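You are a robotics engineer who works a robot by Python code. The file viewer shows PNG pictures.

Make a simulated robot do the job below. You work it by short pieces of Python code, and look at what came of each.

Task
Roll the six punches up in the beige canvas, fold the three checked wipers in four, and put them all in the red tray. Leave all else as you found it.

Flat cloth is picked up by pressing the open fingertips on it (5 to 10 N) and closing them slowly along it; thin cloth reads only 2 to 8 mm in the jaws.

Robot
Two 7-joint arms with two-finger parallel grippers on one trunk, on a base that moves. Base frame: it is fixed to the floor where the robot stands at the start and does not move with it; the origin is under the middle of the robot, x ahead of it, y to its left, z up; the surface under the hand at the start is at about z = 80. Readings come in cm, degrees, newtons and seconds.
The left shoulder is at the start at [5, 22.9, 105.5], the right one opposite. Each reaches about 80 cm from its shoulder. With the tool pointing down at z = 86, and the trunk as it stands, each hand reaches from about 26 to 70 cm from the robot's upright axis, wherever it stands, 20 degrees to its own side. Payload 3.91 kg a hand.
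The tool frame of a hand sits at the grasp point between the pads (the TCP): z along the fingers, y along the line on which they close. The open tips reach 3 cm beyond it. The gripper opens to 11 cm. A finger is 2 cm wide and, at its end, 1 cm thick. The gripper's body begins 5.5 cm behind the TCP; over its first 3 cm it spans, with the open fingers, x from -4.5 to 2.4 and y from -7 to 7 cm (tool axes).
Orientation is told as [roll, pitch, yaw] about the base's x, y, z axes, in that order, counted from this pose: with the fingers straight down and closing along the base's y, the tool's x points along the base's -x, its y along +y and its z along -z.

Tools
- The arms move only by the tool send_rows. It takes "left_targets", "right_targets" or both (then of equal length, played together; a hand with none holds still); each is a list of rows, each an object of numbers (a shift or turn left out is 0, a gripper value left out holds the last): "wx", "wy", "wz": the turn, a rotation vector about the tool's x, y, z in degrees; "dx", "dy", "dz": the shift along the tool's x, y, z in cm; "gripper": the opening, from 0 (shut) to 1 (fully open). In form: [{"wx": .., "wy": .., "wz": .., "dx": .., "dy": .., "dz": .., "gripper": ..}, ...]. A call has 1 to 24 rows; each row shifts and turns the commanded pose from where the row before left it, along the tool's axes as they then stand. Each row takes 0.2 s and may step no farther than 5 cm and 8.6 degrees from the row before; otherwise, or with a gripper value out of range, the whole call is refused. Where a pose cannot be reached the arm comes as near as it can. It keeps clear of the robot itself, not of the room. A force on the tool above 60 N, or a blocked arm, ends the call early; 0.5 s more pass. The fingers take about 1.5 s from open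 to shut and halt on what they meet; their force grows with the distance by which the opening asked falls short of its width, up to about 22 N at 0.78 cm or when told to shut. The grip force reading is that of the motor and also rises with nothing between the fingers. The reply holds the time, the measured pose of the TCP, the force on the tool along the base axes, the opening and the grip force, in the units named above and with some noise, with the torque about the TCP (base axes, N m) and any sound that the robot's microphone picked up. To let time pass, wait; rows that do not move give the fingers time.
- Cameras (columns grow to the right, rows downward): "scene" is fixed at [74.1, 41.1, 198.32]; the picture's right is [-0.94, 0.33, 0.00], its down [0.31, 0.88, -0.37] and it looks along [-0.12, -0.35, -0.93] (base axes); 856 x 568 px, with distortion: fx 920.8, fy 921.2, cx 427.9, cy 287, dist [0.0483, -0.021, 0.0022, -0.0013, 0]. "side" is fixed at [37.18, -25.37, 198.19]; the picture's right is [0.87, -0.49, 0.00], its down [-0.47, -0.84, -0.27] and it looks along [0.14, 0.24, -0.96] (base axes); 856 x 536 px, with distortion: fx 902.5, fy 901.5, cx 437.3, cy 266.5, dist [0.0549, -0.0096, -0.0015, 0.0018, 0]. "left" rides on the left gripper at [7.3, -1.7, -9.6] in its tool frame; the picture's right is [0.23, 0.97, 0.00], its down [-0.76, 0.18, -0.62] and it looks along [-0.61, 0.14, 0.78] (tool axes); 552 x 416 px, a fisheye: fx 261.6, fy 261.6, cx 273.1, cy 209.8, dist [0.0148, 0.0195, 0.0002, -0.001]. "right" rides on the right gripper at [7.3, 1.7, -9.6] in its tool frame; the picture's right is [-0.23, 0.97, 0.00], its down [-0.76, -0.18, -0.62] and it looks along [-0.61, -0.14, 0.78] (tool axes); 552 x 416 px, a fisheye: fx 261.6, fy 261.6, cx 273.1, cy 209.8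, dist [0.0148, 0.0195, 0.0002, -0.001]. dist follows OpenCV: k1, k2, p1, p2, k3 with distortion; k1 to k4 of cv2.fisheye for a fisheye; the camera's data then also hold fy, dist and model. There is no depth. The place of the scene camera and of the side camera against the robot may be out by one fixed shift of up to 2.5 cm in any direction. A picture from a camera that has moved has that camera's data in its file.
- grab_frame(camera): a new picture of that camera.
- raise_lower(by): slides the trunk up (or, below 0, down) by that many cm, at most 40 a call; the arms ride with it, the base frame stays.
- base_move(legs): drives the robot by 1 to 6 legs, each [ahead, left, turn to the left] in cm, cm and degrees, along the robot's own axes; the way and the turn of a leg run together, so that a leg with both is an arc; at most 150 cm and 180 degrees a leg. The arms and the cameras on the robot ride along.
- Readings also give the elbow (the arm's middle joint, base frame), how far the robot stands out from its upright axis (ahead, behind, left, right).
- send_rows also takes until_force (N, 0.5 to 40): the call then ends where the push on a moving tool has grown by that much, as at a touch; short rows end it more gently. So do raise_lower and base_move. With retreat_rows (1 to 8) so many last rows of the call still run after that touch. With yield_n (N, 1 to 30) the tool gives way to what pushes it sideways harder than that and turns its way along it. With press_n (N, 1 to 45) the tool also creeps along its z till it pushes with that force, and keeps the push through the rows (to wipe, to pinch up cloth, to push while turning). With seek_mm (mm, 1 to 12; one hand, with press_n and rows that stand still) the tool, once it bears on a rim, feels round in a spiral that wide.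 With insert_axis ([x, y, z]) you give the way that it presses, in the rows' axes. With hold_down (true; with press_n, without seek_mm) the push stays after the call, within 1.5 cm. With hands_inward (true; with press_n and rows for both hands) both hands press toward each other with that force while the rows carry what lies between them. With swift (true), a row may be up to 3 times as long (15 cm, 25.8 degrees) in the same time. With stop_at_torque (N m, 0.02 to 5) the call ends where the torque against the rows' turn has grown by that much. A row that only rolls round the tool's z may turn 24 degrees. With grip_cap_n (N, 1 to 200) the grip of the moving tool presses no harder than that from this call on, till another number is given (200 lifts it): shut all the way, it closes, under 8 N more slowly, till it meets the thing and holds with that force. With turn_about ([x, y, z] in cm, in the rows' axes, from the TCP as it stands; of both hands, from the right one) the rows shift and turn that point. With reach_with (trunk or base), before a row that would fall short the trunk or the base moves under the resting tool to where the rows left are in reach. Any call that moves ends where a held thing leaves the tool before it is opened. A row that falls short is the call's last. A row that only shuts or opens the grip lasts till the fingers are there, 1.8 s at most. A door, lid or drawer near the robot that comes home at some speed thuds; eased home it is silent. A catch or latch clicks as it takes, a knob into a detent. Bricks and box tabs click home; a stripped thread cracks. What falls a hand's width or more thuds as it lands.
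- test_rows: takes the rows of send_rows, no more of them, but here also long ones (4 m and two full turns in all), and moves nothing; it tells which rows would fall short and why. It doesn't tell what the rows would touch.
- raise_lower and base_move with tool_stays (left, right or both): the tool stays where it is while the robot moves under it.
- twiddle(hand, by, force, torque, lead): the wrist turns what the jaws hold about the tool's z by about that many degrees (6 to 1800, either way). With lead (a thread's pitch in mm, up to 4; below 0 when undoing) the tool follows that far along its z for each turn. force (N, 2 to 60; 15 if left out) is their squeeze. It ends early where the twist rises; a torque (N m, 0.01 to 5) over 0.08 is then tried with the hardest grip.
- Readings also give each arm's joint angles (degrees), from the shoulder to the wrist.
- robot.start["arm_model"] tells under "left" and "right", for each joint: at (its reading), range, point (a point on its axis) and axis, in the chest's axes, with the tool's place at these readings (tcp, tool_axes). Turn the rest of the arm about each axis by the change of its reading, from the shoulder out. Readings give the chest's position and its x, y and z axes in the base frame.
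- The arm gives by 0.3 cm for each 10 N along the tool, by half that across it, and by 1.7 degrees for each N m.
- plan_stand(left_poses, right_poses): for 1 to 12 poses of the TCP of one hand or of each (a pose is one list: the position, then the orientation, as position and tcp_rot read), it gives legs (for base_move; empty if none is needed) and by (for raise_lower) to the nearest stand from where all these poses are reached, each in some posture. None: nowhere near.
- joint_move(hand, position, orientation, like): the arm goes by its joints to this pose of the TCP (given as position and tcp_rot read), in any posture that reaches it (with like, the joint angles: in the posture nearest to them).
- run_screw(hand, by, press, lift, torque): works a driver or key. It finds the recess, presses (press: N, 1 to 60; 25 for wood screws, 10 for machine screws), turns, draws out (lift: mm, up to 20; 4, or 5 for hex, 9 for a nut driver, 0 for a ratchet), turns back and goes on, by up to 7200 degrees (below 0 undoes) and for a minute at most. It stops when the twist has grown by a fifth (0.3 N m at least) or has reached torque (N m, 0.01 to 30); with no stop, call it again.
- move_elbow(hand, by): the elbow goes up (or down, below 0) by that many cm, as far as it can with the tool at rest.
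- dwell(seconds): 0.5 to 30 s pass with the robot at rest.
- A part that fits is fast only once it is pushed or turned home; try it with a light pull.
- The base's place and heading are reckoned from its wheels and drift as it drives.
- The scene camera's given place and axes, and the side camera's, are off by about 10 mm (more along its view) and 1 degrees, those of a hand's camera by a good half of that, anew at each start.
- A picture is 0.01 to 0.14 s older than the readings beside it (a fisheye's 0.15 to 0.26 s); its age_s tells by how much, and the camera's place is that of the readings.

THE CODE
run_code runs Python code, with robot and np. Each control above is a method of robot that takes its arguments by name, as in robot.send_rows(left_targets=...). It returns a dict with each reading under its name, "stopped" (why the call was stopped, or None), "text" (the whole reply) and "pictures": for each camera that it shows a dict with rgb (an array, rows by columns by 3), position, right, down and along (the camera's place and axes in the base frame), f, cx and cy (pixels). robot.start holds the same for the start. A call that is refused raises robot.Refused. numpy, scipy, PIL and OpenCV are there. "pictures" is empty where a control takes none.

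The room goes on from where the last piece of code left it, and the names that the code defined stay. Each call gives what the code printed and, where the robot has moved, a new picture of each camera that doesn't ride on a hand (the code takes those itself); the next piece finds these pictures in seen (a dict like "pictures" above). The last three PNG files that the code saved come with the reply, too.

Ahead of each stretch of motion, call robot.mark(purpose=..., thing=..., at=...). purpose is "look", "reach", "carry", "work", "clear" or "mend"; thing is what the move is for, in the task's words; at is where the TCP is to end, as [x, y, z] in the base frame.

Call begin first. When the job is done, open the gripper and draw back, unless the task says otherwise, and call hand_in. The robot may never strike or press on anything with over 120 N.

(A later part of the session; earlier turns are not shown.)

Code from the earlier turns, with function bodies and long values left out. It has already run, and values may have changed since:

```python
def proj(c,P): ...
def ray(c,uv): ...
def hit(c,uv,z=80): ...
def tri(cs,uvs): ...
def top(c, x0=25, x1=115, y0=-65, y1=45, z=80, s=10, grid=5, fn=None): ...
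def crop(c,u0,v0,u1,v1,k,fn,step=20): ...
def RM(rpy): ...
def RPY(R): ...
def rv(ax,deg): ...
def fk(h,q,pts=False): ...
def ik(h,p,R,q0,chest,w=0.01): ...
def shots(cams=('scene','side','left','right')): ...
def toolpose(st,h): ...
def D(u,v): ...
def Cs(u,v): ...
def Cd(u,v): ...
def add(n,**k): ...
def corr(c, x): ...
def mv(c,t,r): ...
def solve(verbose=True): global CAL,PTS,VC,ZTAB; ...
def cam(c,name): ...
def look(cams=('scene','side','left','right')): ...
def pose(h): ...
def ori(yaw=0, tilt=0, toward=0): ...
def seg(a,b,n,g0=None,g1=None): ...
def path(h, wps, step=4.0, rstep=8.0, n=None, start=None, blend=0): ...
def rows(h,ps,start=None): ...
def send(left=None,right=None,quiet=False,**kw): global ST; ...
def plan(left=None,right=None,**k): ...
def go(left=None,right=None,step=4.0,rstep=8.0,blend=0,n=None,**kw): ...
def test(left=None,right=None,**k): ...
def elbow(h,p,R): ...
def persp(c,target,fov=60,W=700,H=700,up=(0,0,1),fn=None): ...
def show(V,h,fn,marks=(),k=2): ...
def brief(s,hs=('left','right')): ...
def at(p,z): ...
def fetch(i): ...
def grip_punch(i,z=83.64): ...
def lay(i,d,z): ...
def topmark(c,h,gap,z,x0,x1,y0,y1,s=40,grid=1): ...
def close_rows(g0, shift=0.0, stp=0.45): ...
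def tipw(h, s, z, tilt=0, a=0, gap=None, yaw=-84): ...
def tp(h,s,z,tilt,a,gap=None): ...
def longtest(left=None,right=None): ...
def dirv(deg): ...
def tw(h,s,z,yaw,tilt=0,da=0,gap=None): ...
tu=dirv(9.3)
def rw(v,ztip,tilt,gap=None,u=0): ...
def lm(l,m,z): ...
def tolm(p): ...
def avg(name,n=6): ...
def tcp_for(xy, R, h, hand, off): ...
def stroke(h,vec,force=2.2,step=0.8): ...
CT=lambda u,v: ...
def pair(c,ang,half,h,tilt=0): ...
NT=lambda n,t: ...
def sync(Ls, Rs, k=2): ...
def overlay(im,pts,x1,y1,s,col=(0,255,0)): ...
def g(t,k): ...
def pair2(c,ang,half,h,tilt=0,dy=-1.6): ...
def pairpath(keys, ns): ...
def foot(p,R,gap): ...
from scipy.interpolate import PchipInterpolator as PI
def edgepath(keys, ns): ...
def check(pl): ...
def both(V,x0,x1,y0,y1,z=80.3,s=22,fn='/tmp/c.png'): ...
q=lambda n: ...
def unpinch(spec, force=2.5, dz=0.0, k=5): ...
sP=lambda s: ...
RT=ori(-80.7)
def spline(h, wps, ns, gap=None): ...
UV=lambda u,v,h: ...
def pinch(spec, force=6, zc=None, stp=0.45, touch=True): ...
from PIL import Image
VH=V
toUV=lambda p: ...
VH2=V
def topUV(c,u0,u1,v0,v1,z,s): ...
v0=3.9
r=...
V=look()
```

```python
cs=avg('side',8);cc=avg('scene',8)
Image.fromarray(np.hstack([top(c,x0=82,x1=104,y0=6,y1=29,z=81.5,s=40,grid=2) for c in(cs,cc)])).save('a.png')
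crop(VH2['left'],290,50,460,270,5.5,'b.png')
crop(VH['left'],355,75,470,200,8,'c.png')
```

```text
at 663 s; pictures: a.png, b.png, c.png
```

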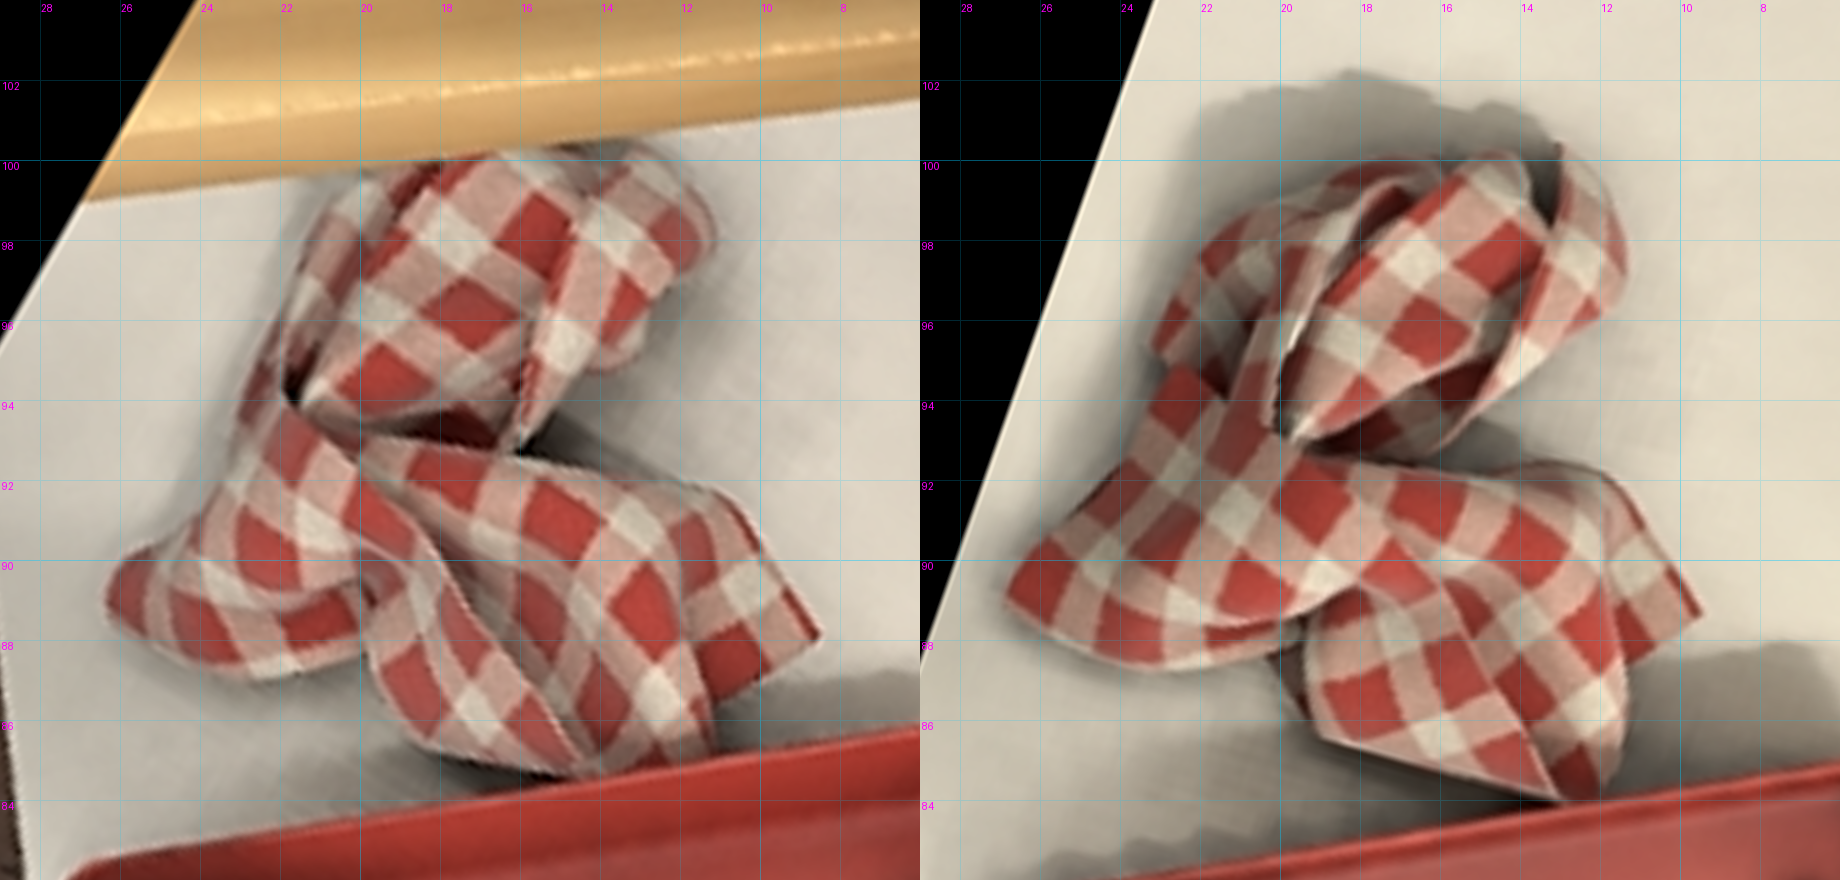

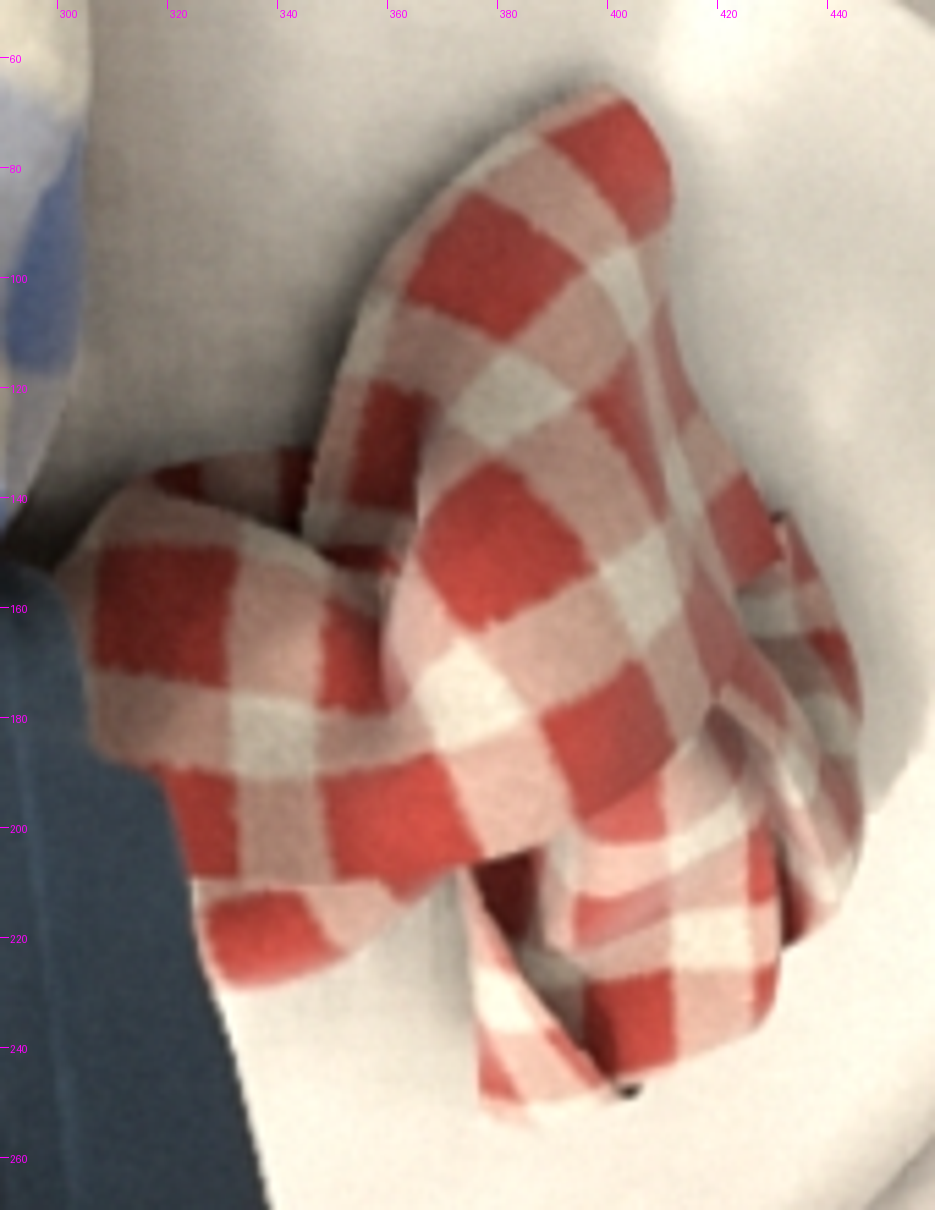

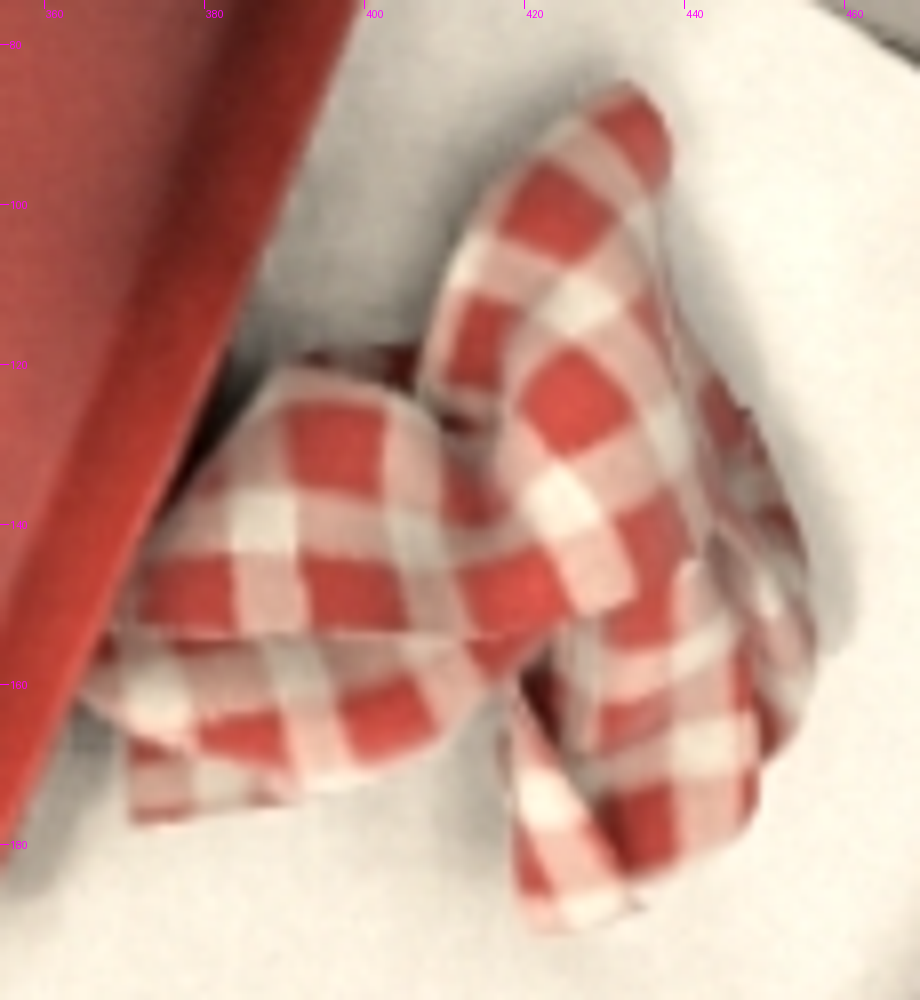

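```python
R1=ori(0,19,0);c1=np.array([88.9,10.2])
pH=tcp_for(c1,R1,3.2,'left',(0.8,0,3));print(pH,tcp_for(c1,R1,0,'left',(0.8,0,3)))
r=spline('left',[((78,13.5,92.5),ori(-40,8,0)),(pH+[-1,0,2.5],ori(-5,17,0)),(pH,R1)],[6,6,3],gap=0.0)
# the drag, for a test of reach
DP=[((88.9,10.2),0,19),((89.6,3),-4,20),((87,-5.5),-14,19),((79,-14.5),-28,15),((68,-23),-40,12),((58.5,-29.5),-46,12)]
tp=[(tcp_for(xy,ori(y,t,y),0,'left',(0.8,0,3)),ori(y,t,y),None) for xy,y,t in DP]
print(robot.test_rows(left_targets=rows('left',[(pH,R1,None)]+tp))['text'][:600])
robot.mark(purpose='reach',thing='red checked wiper, corner',at=[round(float(x),1) for x in tp[0][0]])
if check({'left':r}):
    send(left=r)
    V=look();show(V,'left','b.png')
    im=top(V['left'],x0=83,x1=97,y0=4,y1=18,z=80.1,s=60,grid=1)
    Image.fromarray(overlay(im,[[c1+[0,-1],c1+[0,1]]],97,18,60)).save('a.png')
```

```text
[88.68 10.2  86.6 ] [88.68 10.2  83.4 ]
every row is in reach
every row is in reach
  l [88.63 10.18 86.56] [  0. -19.   0.] F [-0.4 -0.4  0.2] gap 0.0 gf 15.4 elb [ 53.  18. 107.]
at 666 s; pictures: scene, side, b.png, a.png
```

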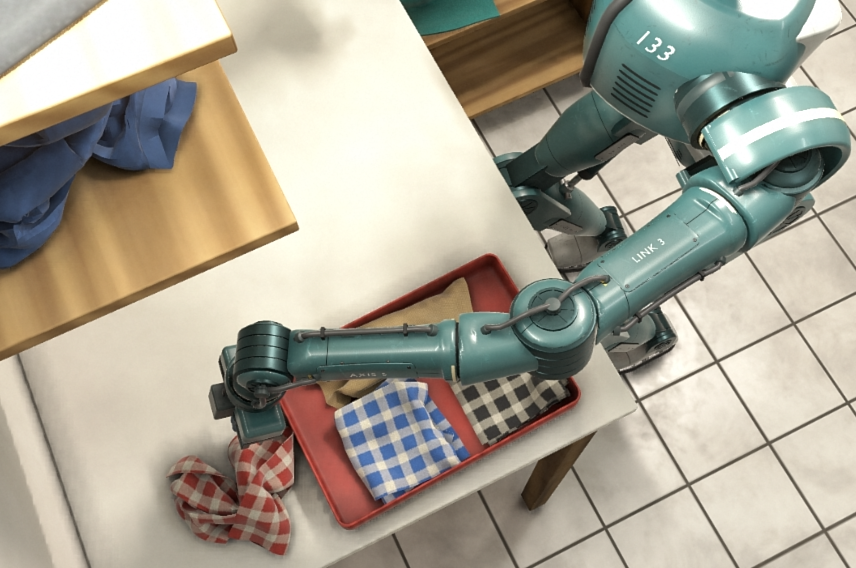

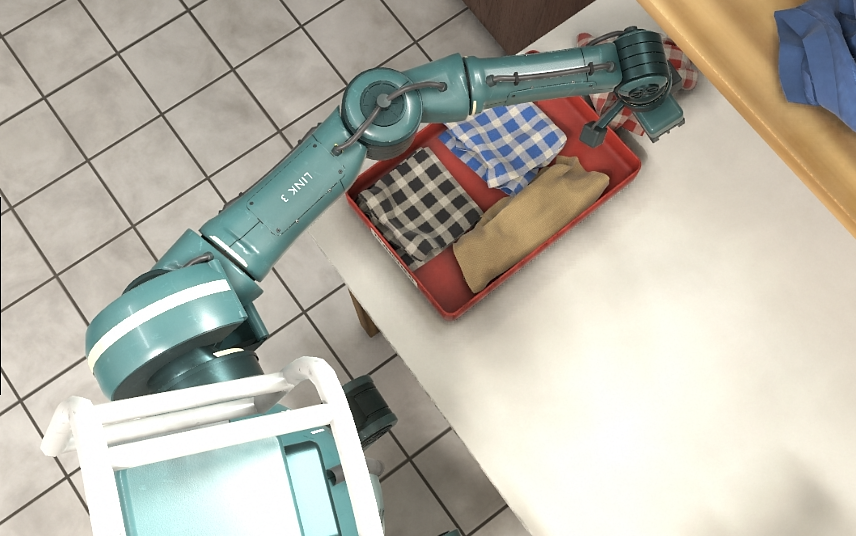

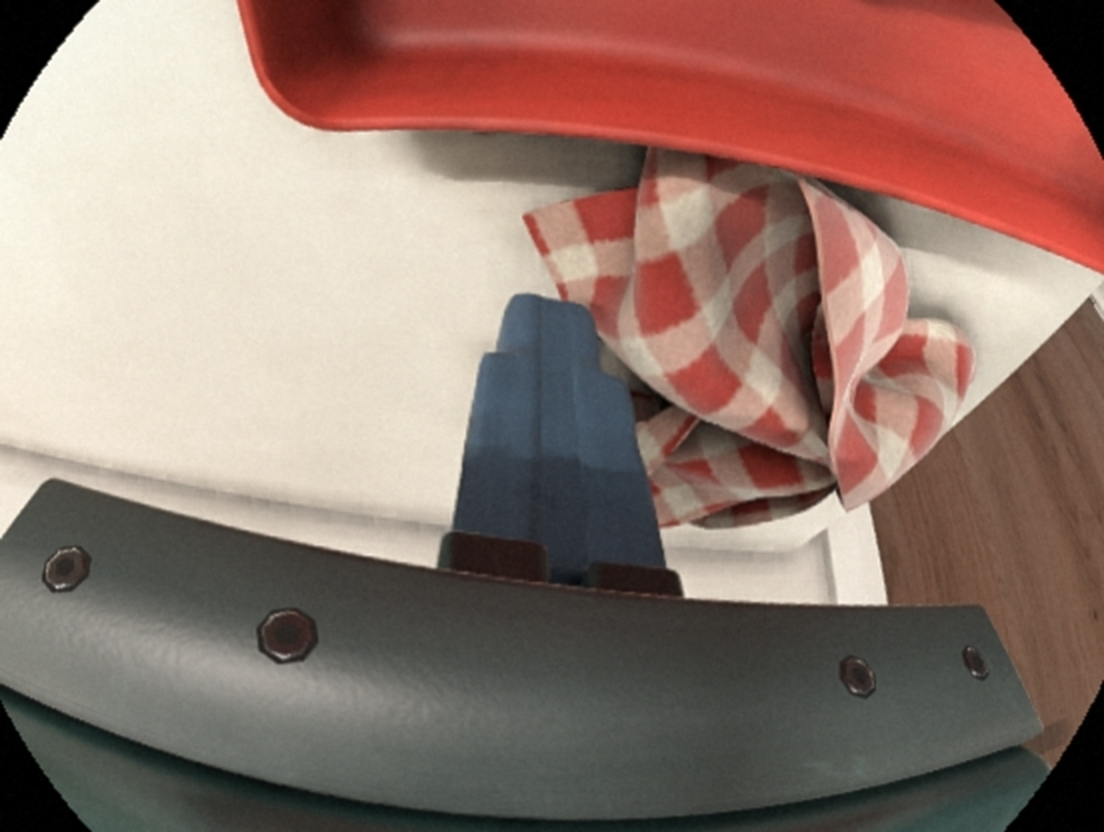

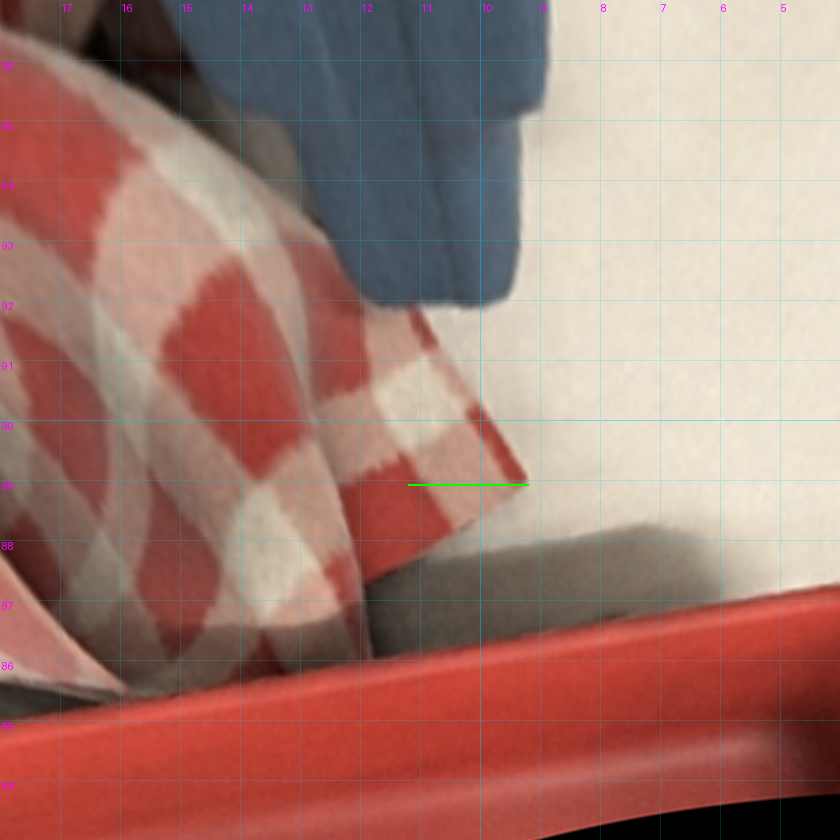

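```python
c1=np.array([89.25,10.55])
go(left=[(tcp_for(c1,R1,1.0,'left',(0.8,0,3)),R1),(tcp_for(c1,R1,-0.15,'left',(0.8,0,3)),R1)],step=0.8,until_force=4)
pC=pose('left')[0];hc=(pC+R1@np.array([0.8,0,3]))[2]-80.3;print('contact h',hc)
send(left=[{},{}],press_n=5,quiet=True)
def dragrows(DP,ns,hand='left'):
    p,R=pose(hand);h0=(p+R@np.array([0.8,0,3]))[2]-80.3
    K=np.array([[*xy,y,t] for xy,y,t in DP],float);T=np.r_[0,np.cumsum(ns)];f=PI(T,K,axis=0)
    ps=[]
    for t in range(1,T[-1]+1):
        q=f(t);Q=ori(q[2],q[3],q[2]);ps.append((tcp_for(q[:2],Q,h0,hand,(0.8,0,3)),Q,None))
    return rows(hand,ps)
robot.mark(purpose='carry',thing='red checked wiper',at=[58.5,-29.5,83.4])
r=dragrows([(c1,0,19),((89.9,3),-4,20),((87.5,-5.5),-14,19)],[6,6])
send(left=r,press_n=5)
V=look();show(V,'left','b.png');both(V,70,106,-12,30,80.5,20,'a.png')
```

```text
l [89.07 10.56 83.67] [  0. -19.   0.] F [-0.2 -0.2  1.4] gap 0.0 gf 15.1 elb [ 54.  17. 105.]
  ! stopped in row 5 (left hand): the force on the tool changed by as much as was asked; the commanded pose now lies on the row's line, as far along as the tool got ["stopped in row 5 (left hand): the force on the tool changed by as much as was asked; the commanded pose now lies on the row's line, as far along as the tool got"]
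contact h 0.27298974964017475
  l [87.48 -5.43 83.63] [ -0.2 -19.2 -13.7] F [0.7 0.8 6.7] gap 0.0 gf 15.3 elb [ 55.  10. 104.]
at 672 s; pictures: scene, side, b.png, a.png
```

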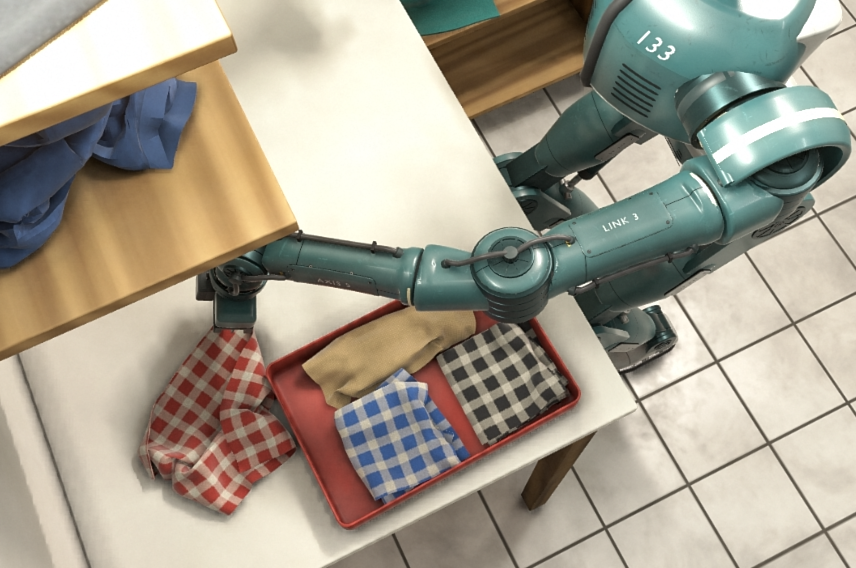

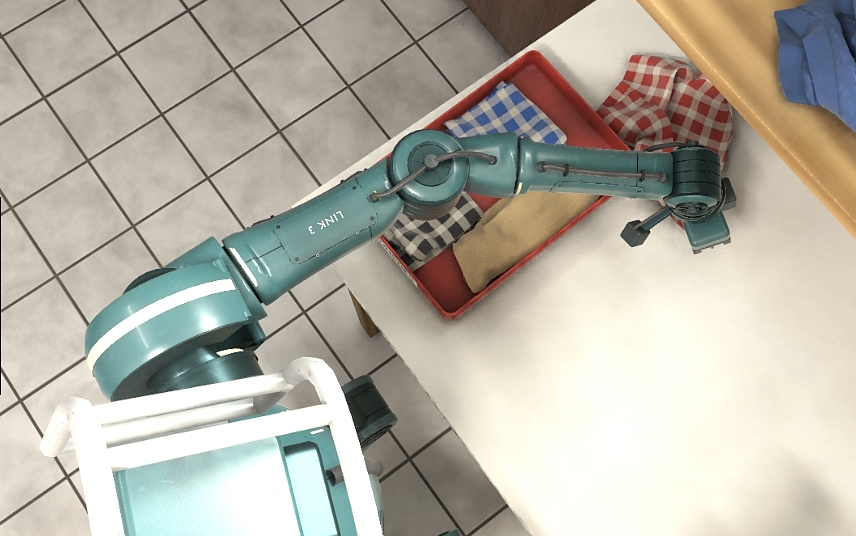

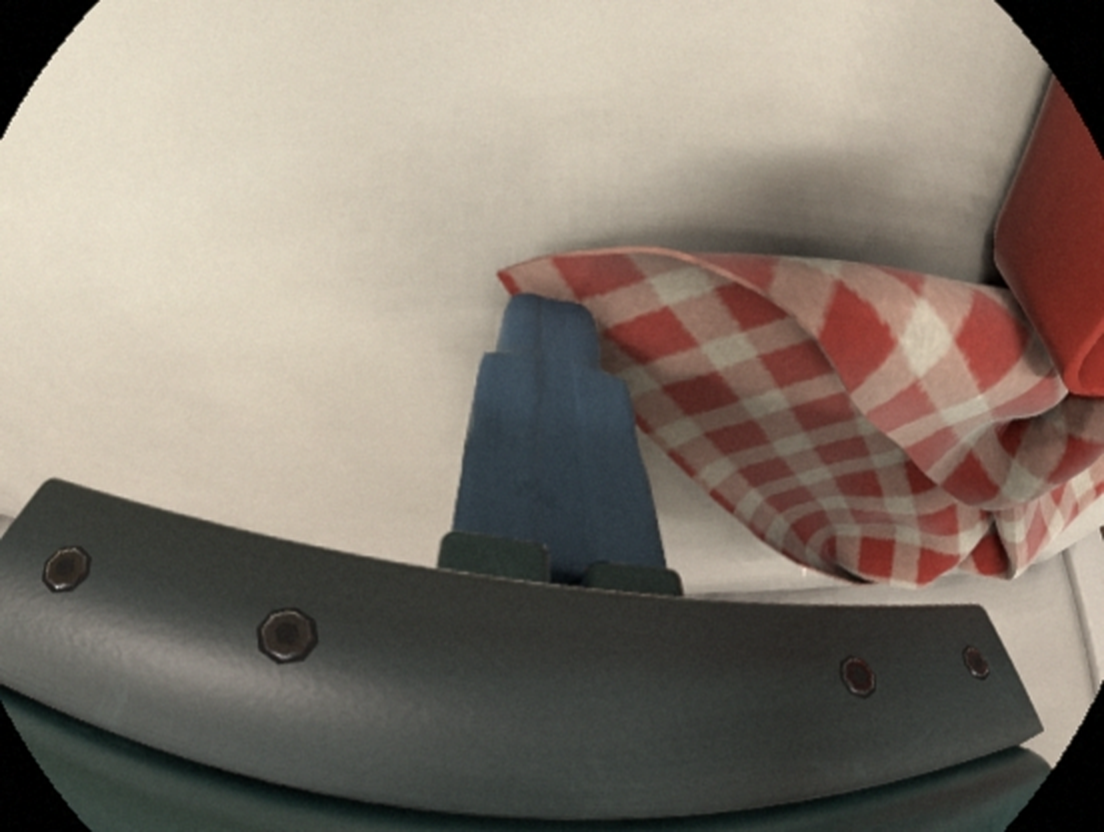

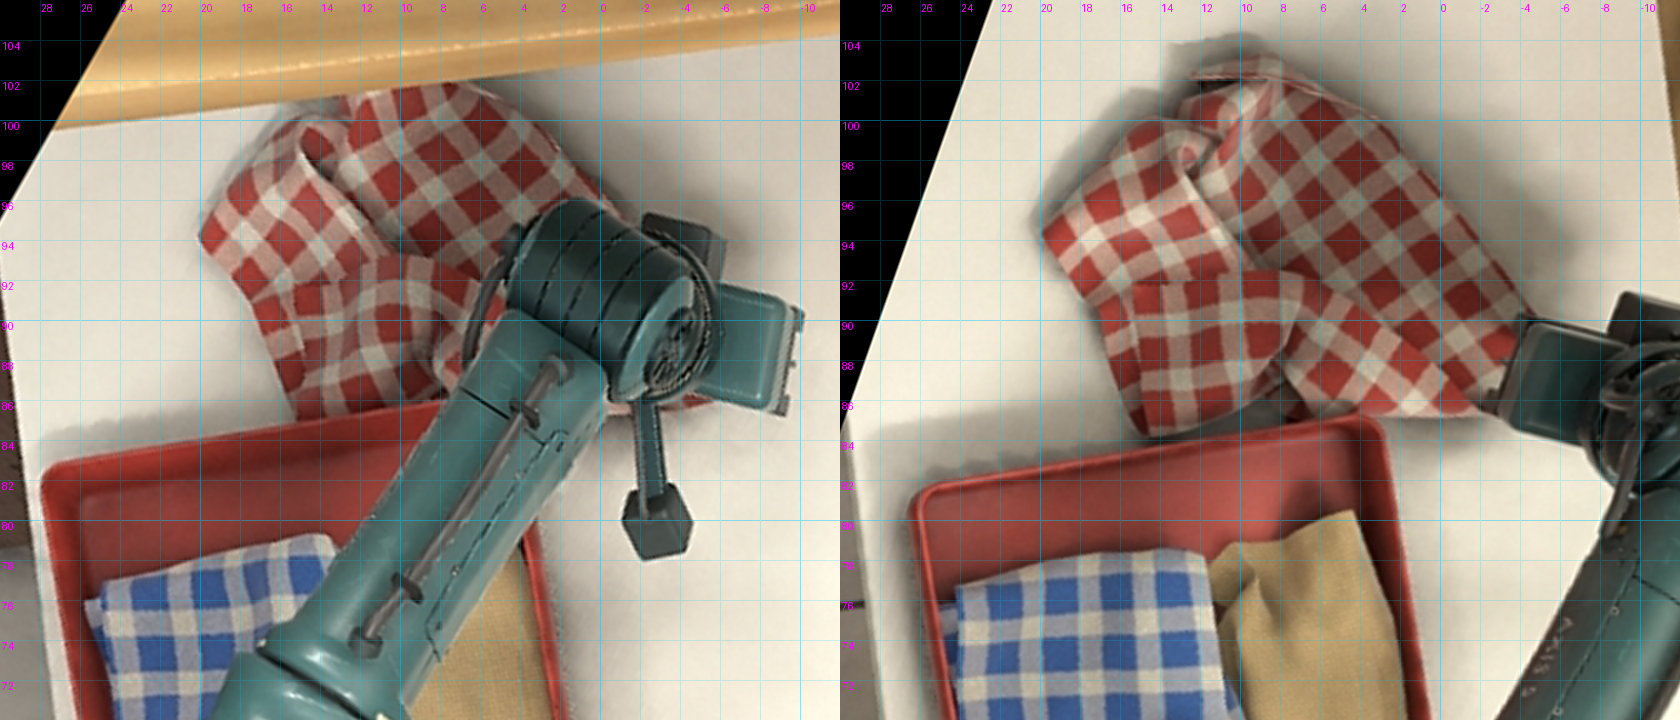

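```python
r=dragrows([((87.5,-5.5),-14,19),((84.5,-15),-27,19),((77,-22.5),-46,17),((66,-23.5),-68,14)],[5,5,6])
if check({'left':r}):
    send(left=r,press_n=5)
    V=look();show(V,'left','b.png');both(V,56,102,-38,8,80.5,19,'a.png')
```

```text
every row is in reach
  l [ 66.09 -23.56  83.46] [  0.3 -14.1 -68.1] F [2.  0.4 9.8] gap 0.0 gf 15.4 elb [ 55.   9. 103.]
at 676 s; pictures: scene, side, b.png, a.png
```

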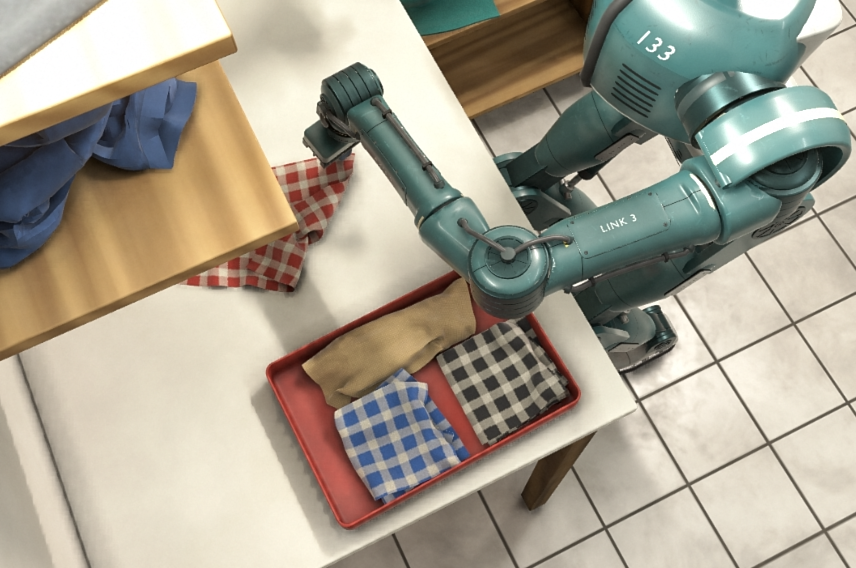

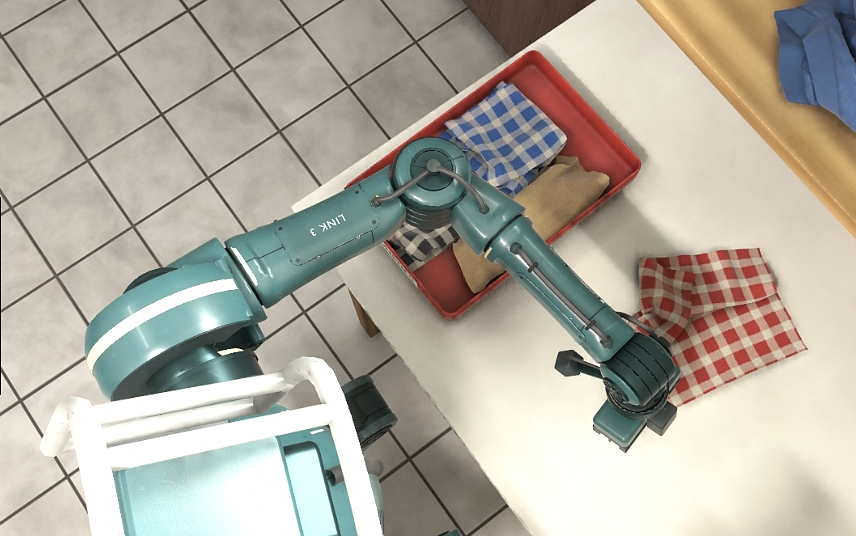

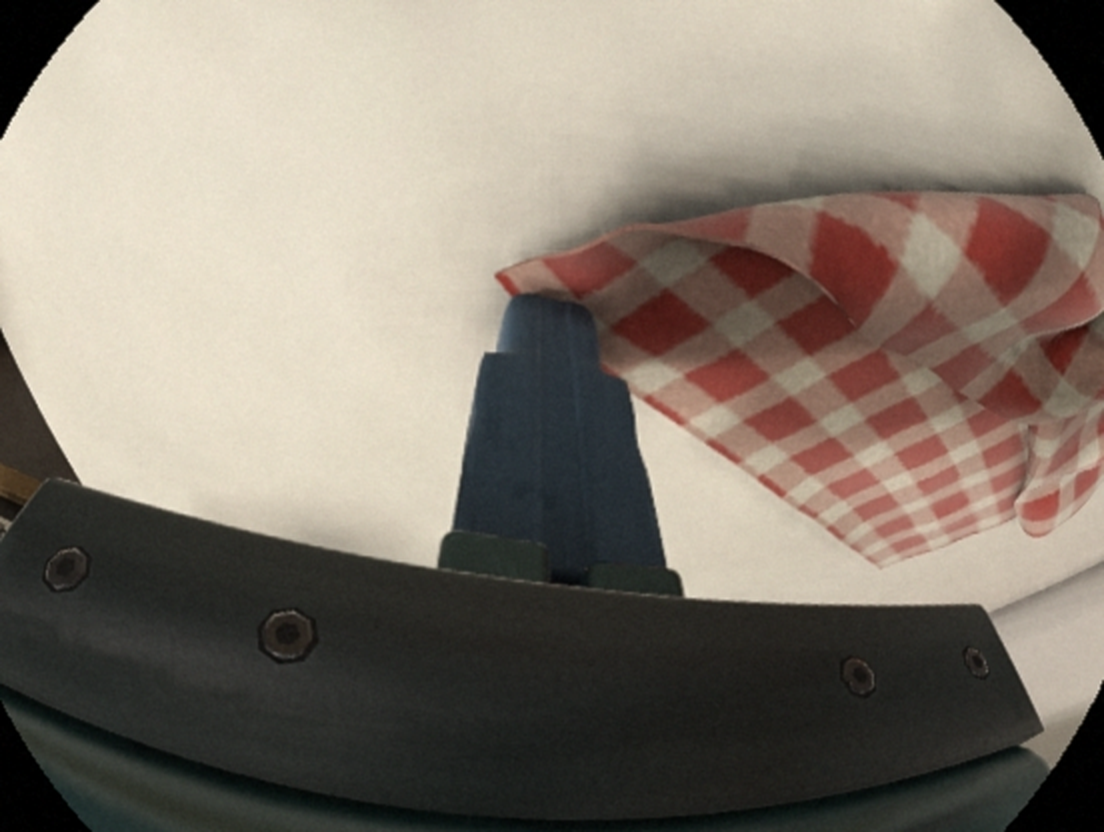

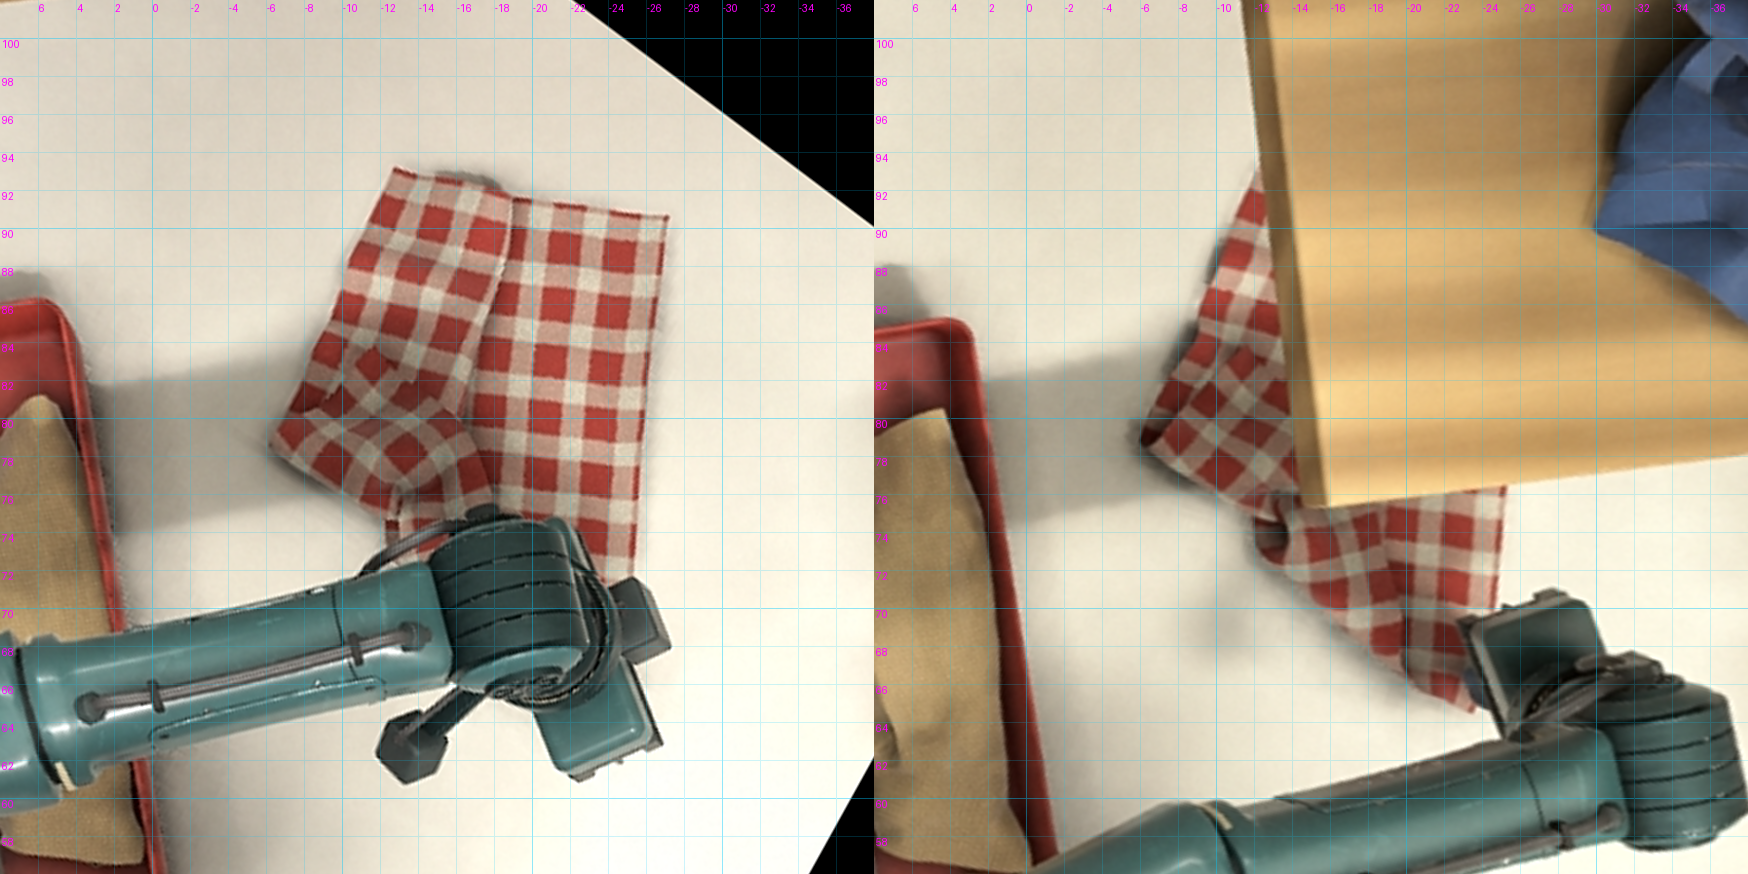

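```python
robot.mark(purpose='carry',thing='red checked wiper',at=[55,-13.5,83.4])
r=dragrows([((66,-23.5),-68,14),((59.5,-19.5),-80,12),((55,-13.3),-90,10)],[4,5])
if check({'left':r}):
    send(left=r,press_n=5)
    V=look();show(V,'left','b.png');both(V,46,92,-40,6,80.3,19,'a.png')
```

```text
every row is in reach
  l [ 54.99 -13.78  83.37] [ -0.1 -10.6 -90.2] F [ 1.2 -3.3 12.7] gap 0.0 gf 15.2 elb [ 53.  20. 104.]
at 678 s; pictures: scene, side, b.png, a.png
```

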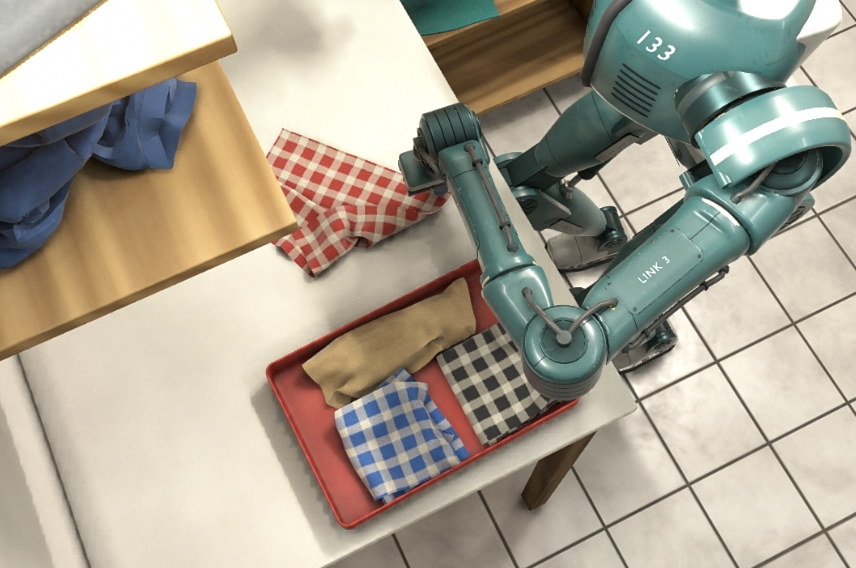

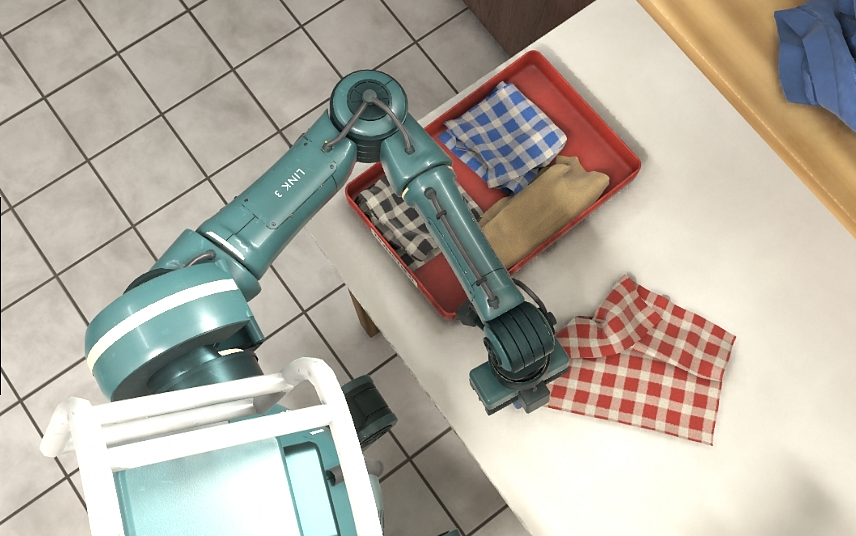

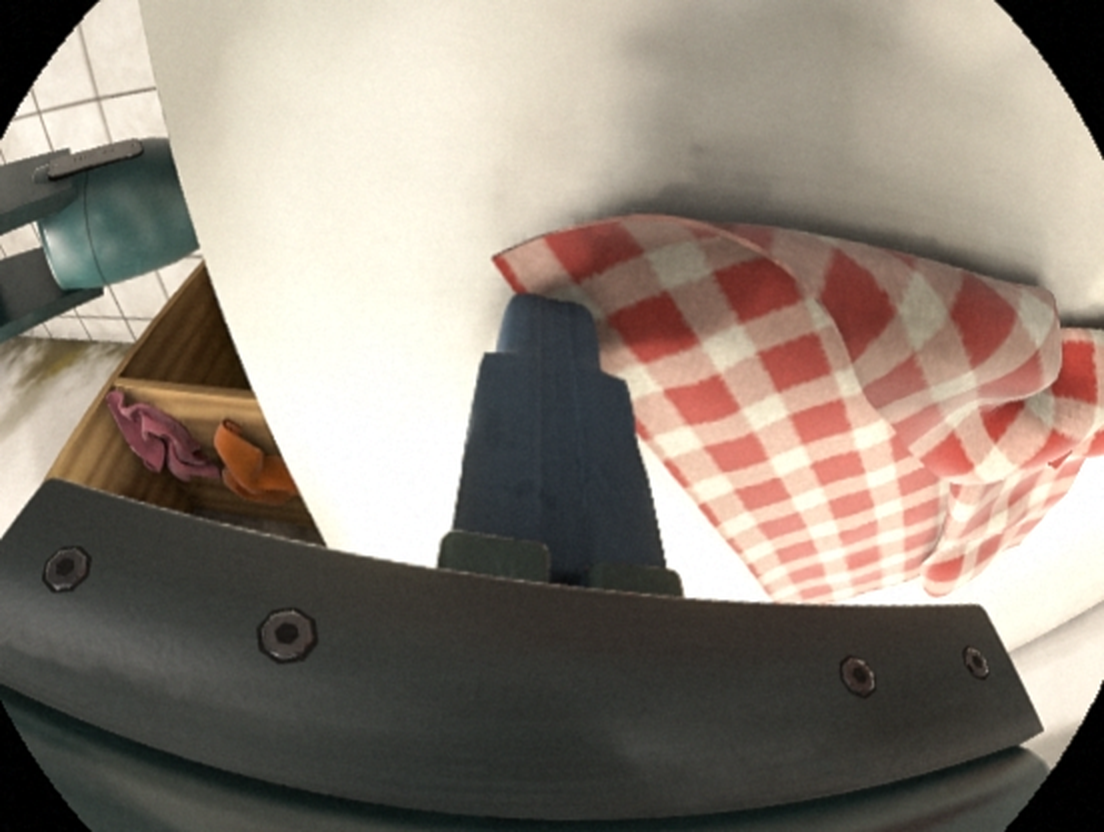

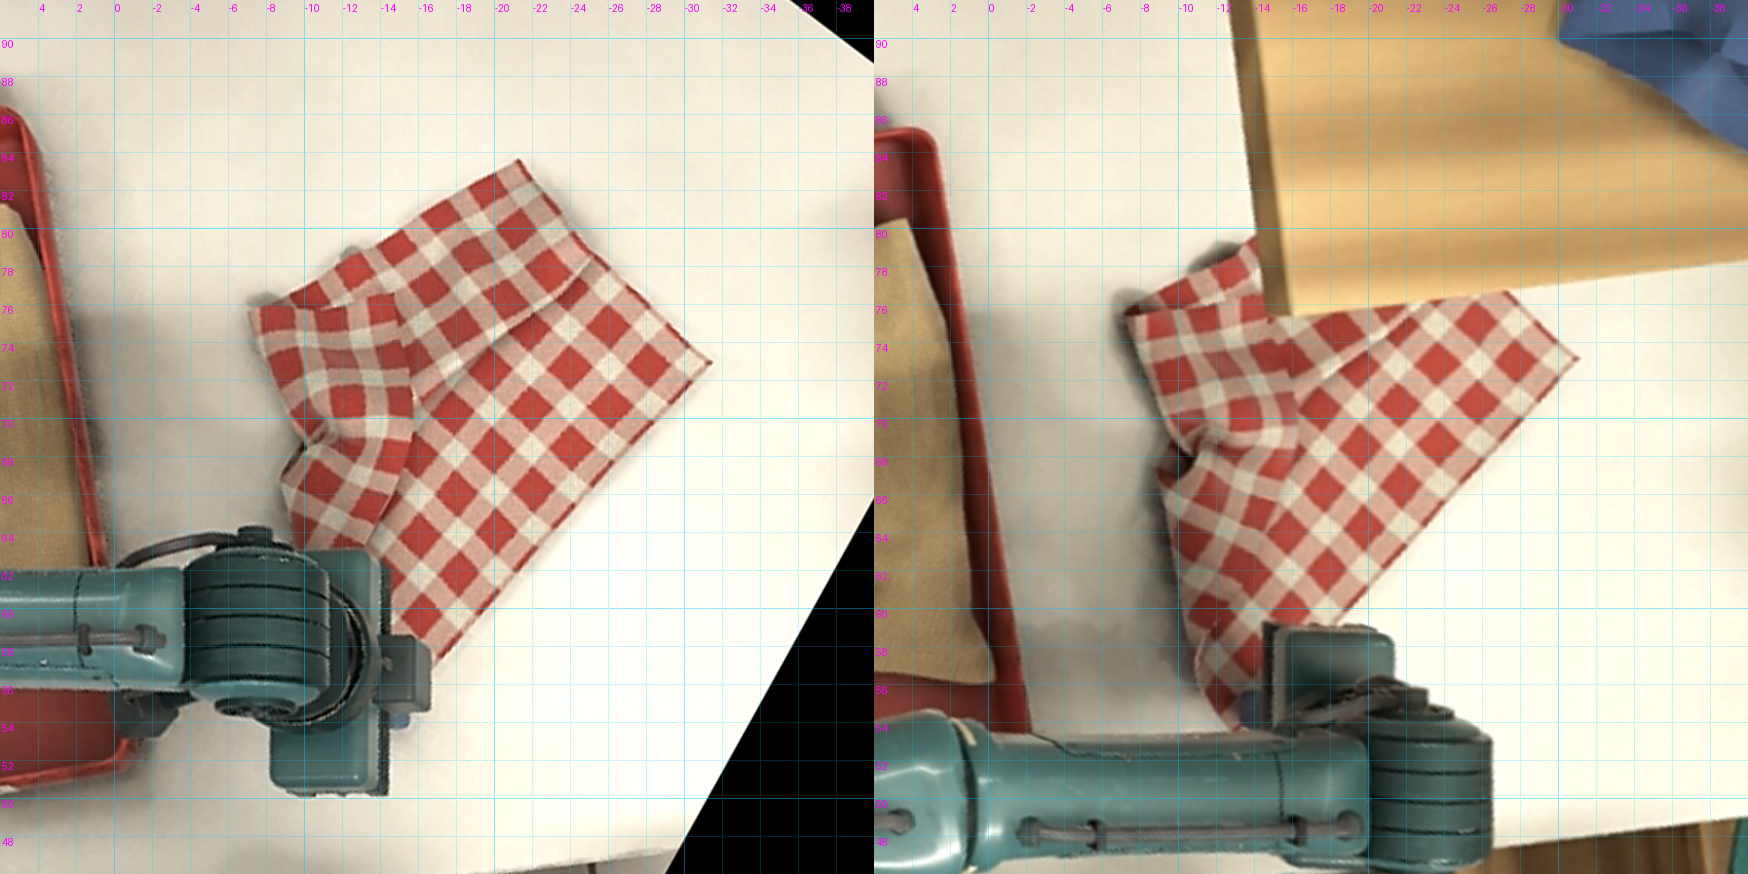

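```python
print(hit(V['left'],[(246.5,129)],80.1))
cL=np.array([56.6,-12.9]);RL=ori(2);cR=np.array([72.9,-28.2]);RR=ori(-88)
robot.mark(purpose='reach',thing='red checked wiper, two corners',at=[56.6,-12.9,83.3])
pL=pose('left')[0]
rl=spline('left',[(pL+[0,0,2.0],ori(-86,9,-90)),(at(cL,87.5)+[-0.6,-0.2,0],ori(-40,3,-60)),(at(cL,86.3),RL)],[2,6,6])
for i,r in enumerate(rl):
    if i>=2: r['gripper']=3.4/11
rr=spline('right',[((65,-37,92),ori(-108)),(at(cR,86),RR)],[7,7],gap=3.4)
pl={'left':rl,'right':rr}
if check(pl):
    send(**pl)
    V=look()
    a=overlay(top(V['left'],x0=50,x1=66,y0=-21,y1=-5,z=80.1,s=50,grid=2),foot(at(cL,83),RL,3.4),66,-5,50)
    b=overlay(top(V['right'],x0=65,x1=81,y0=-36,y1=-20,z=80.1,s=50,grid=2),foot(at(cR,83),RR,3.4),81,-20,50)
    Image.fromarray(np.hstack([a,b])).save('a.png');show(V,'left','b.png')
```

```text
[[ 53.46 -12.89  80.1 ]]
every row is in reach
  l [ 56.56 -12.75  85.77] [0.9 0.5 2.1] F [ 0.  -0.3 -0.1] gap 3.4 gf 0.1 elb [ 54.  17. 106.]
  r [ 72.87 -28.2   85.88] [  0.   -0.2 -88. ] F [-0.3 -0.1  0.1] gap 3.4 gf 0.1 elb [ 52. -50. 106.]
at 681 s; pictures: scene, side, a.png, b.png
```

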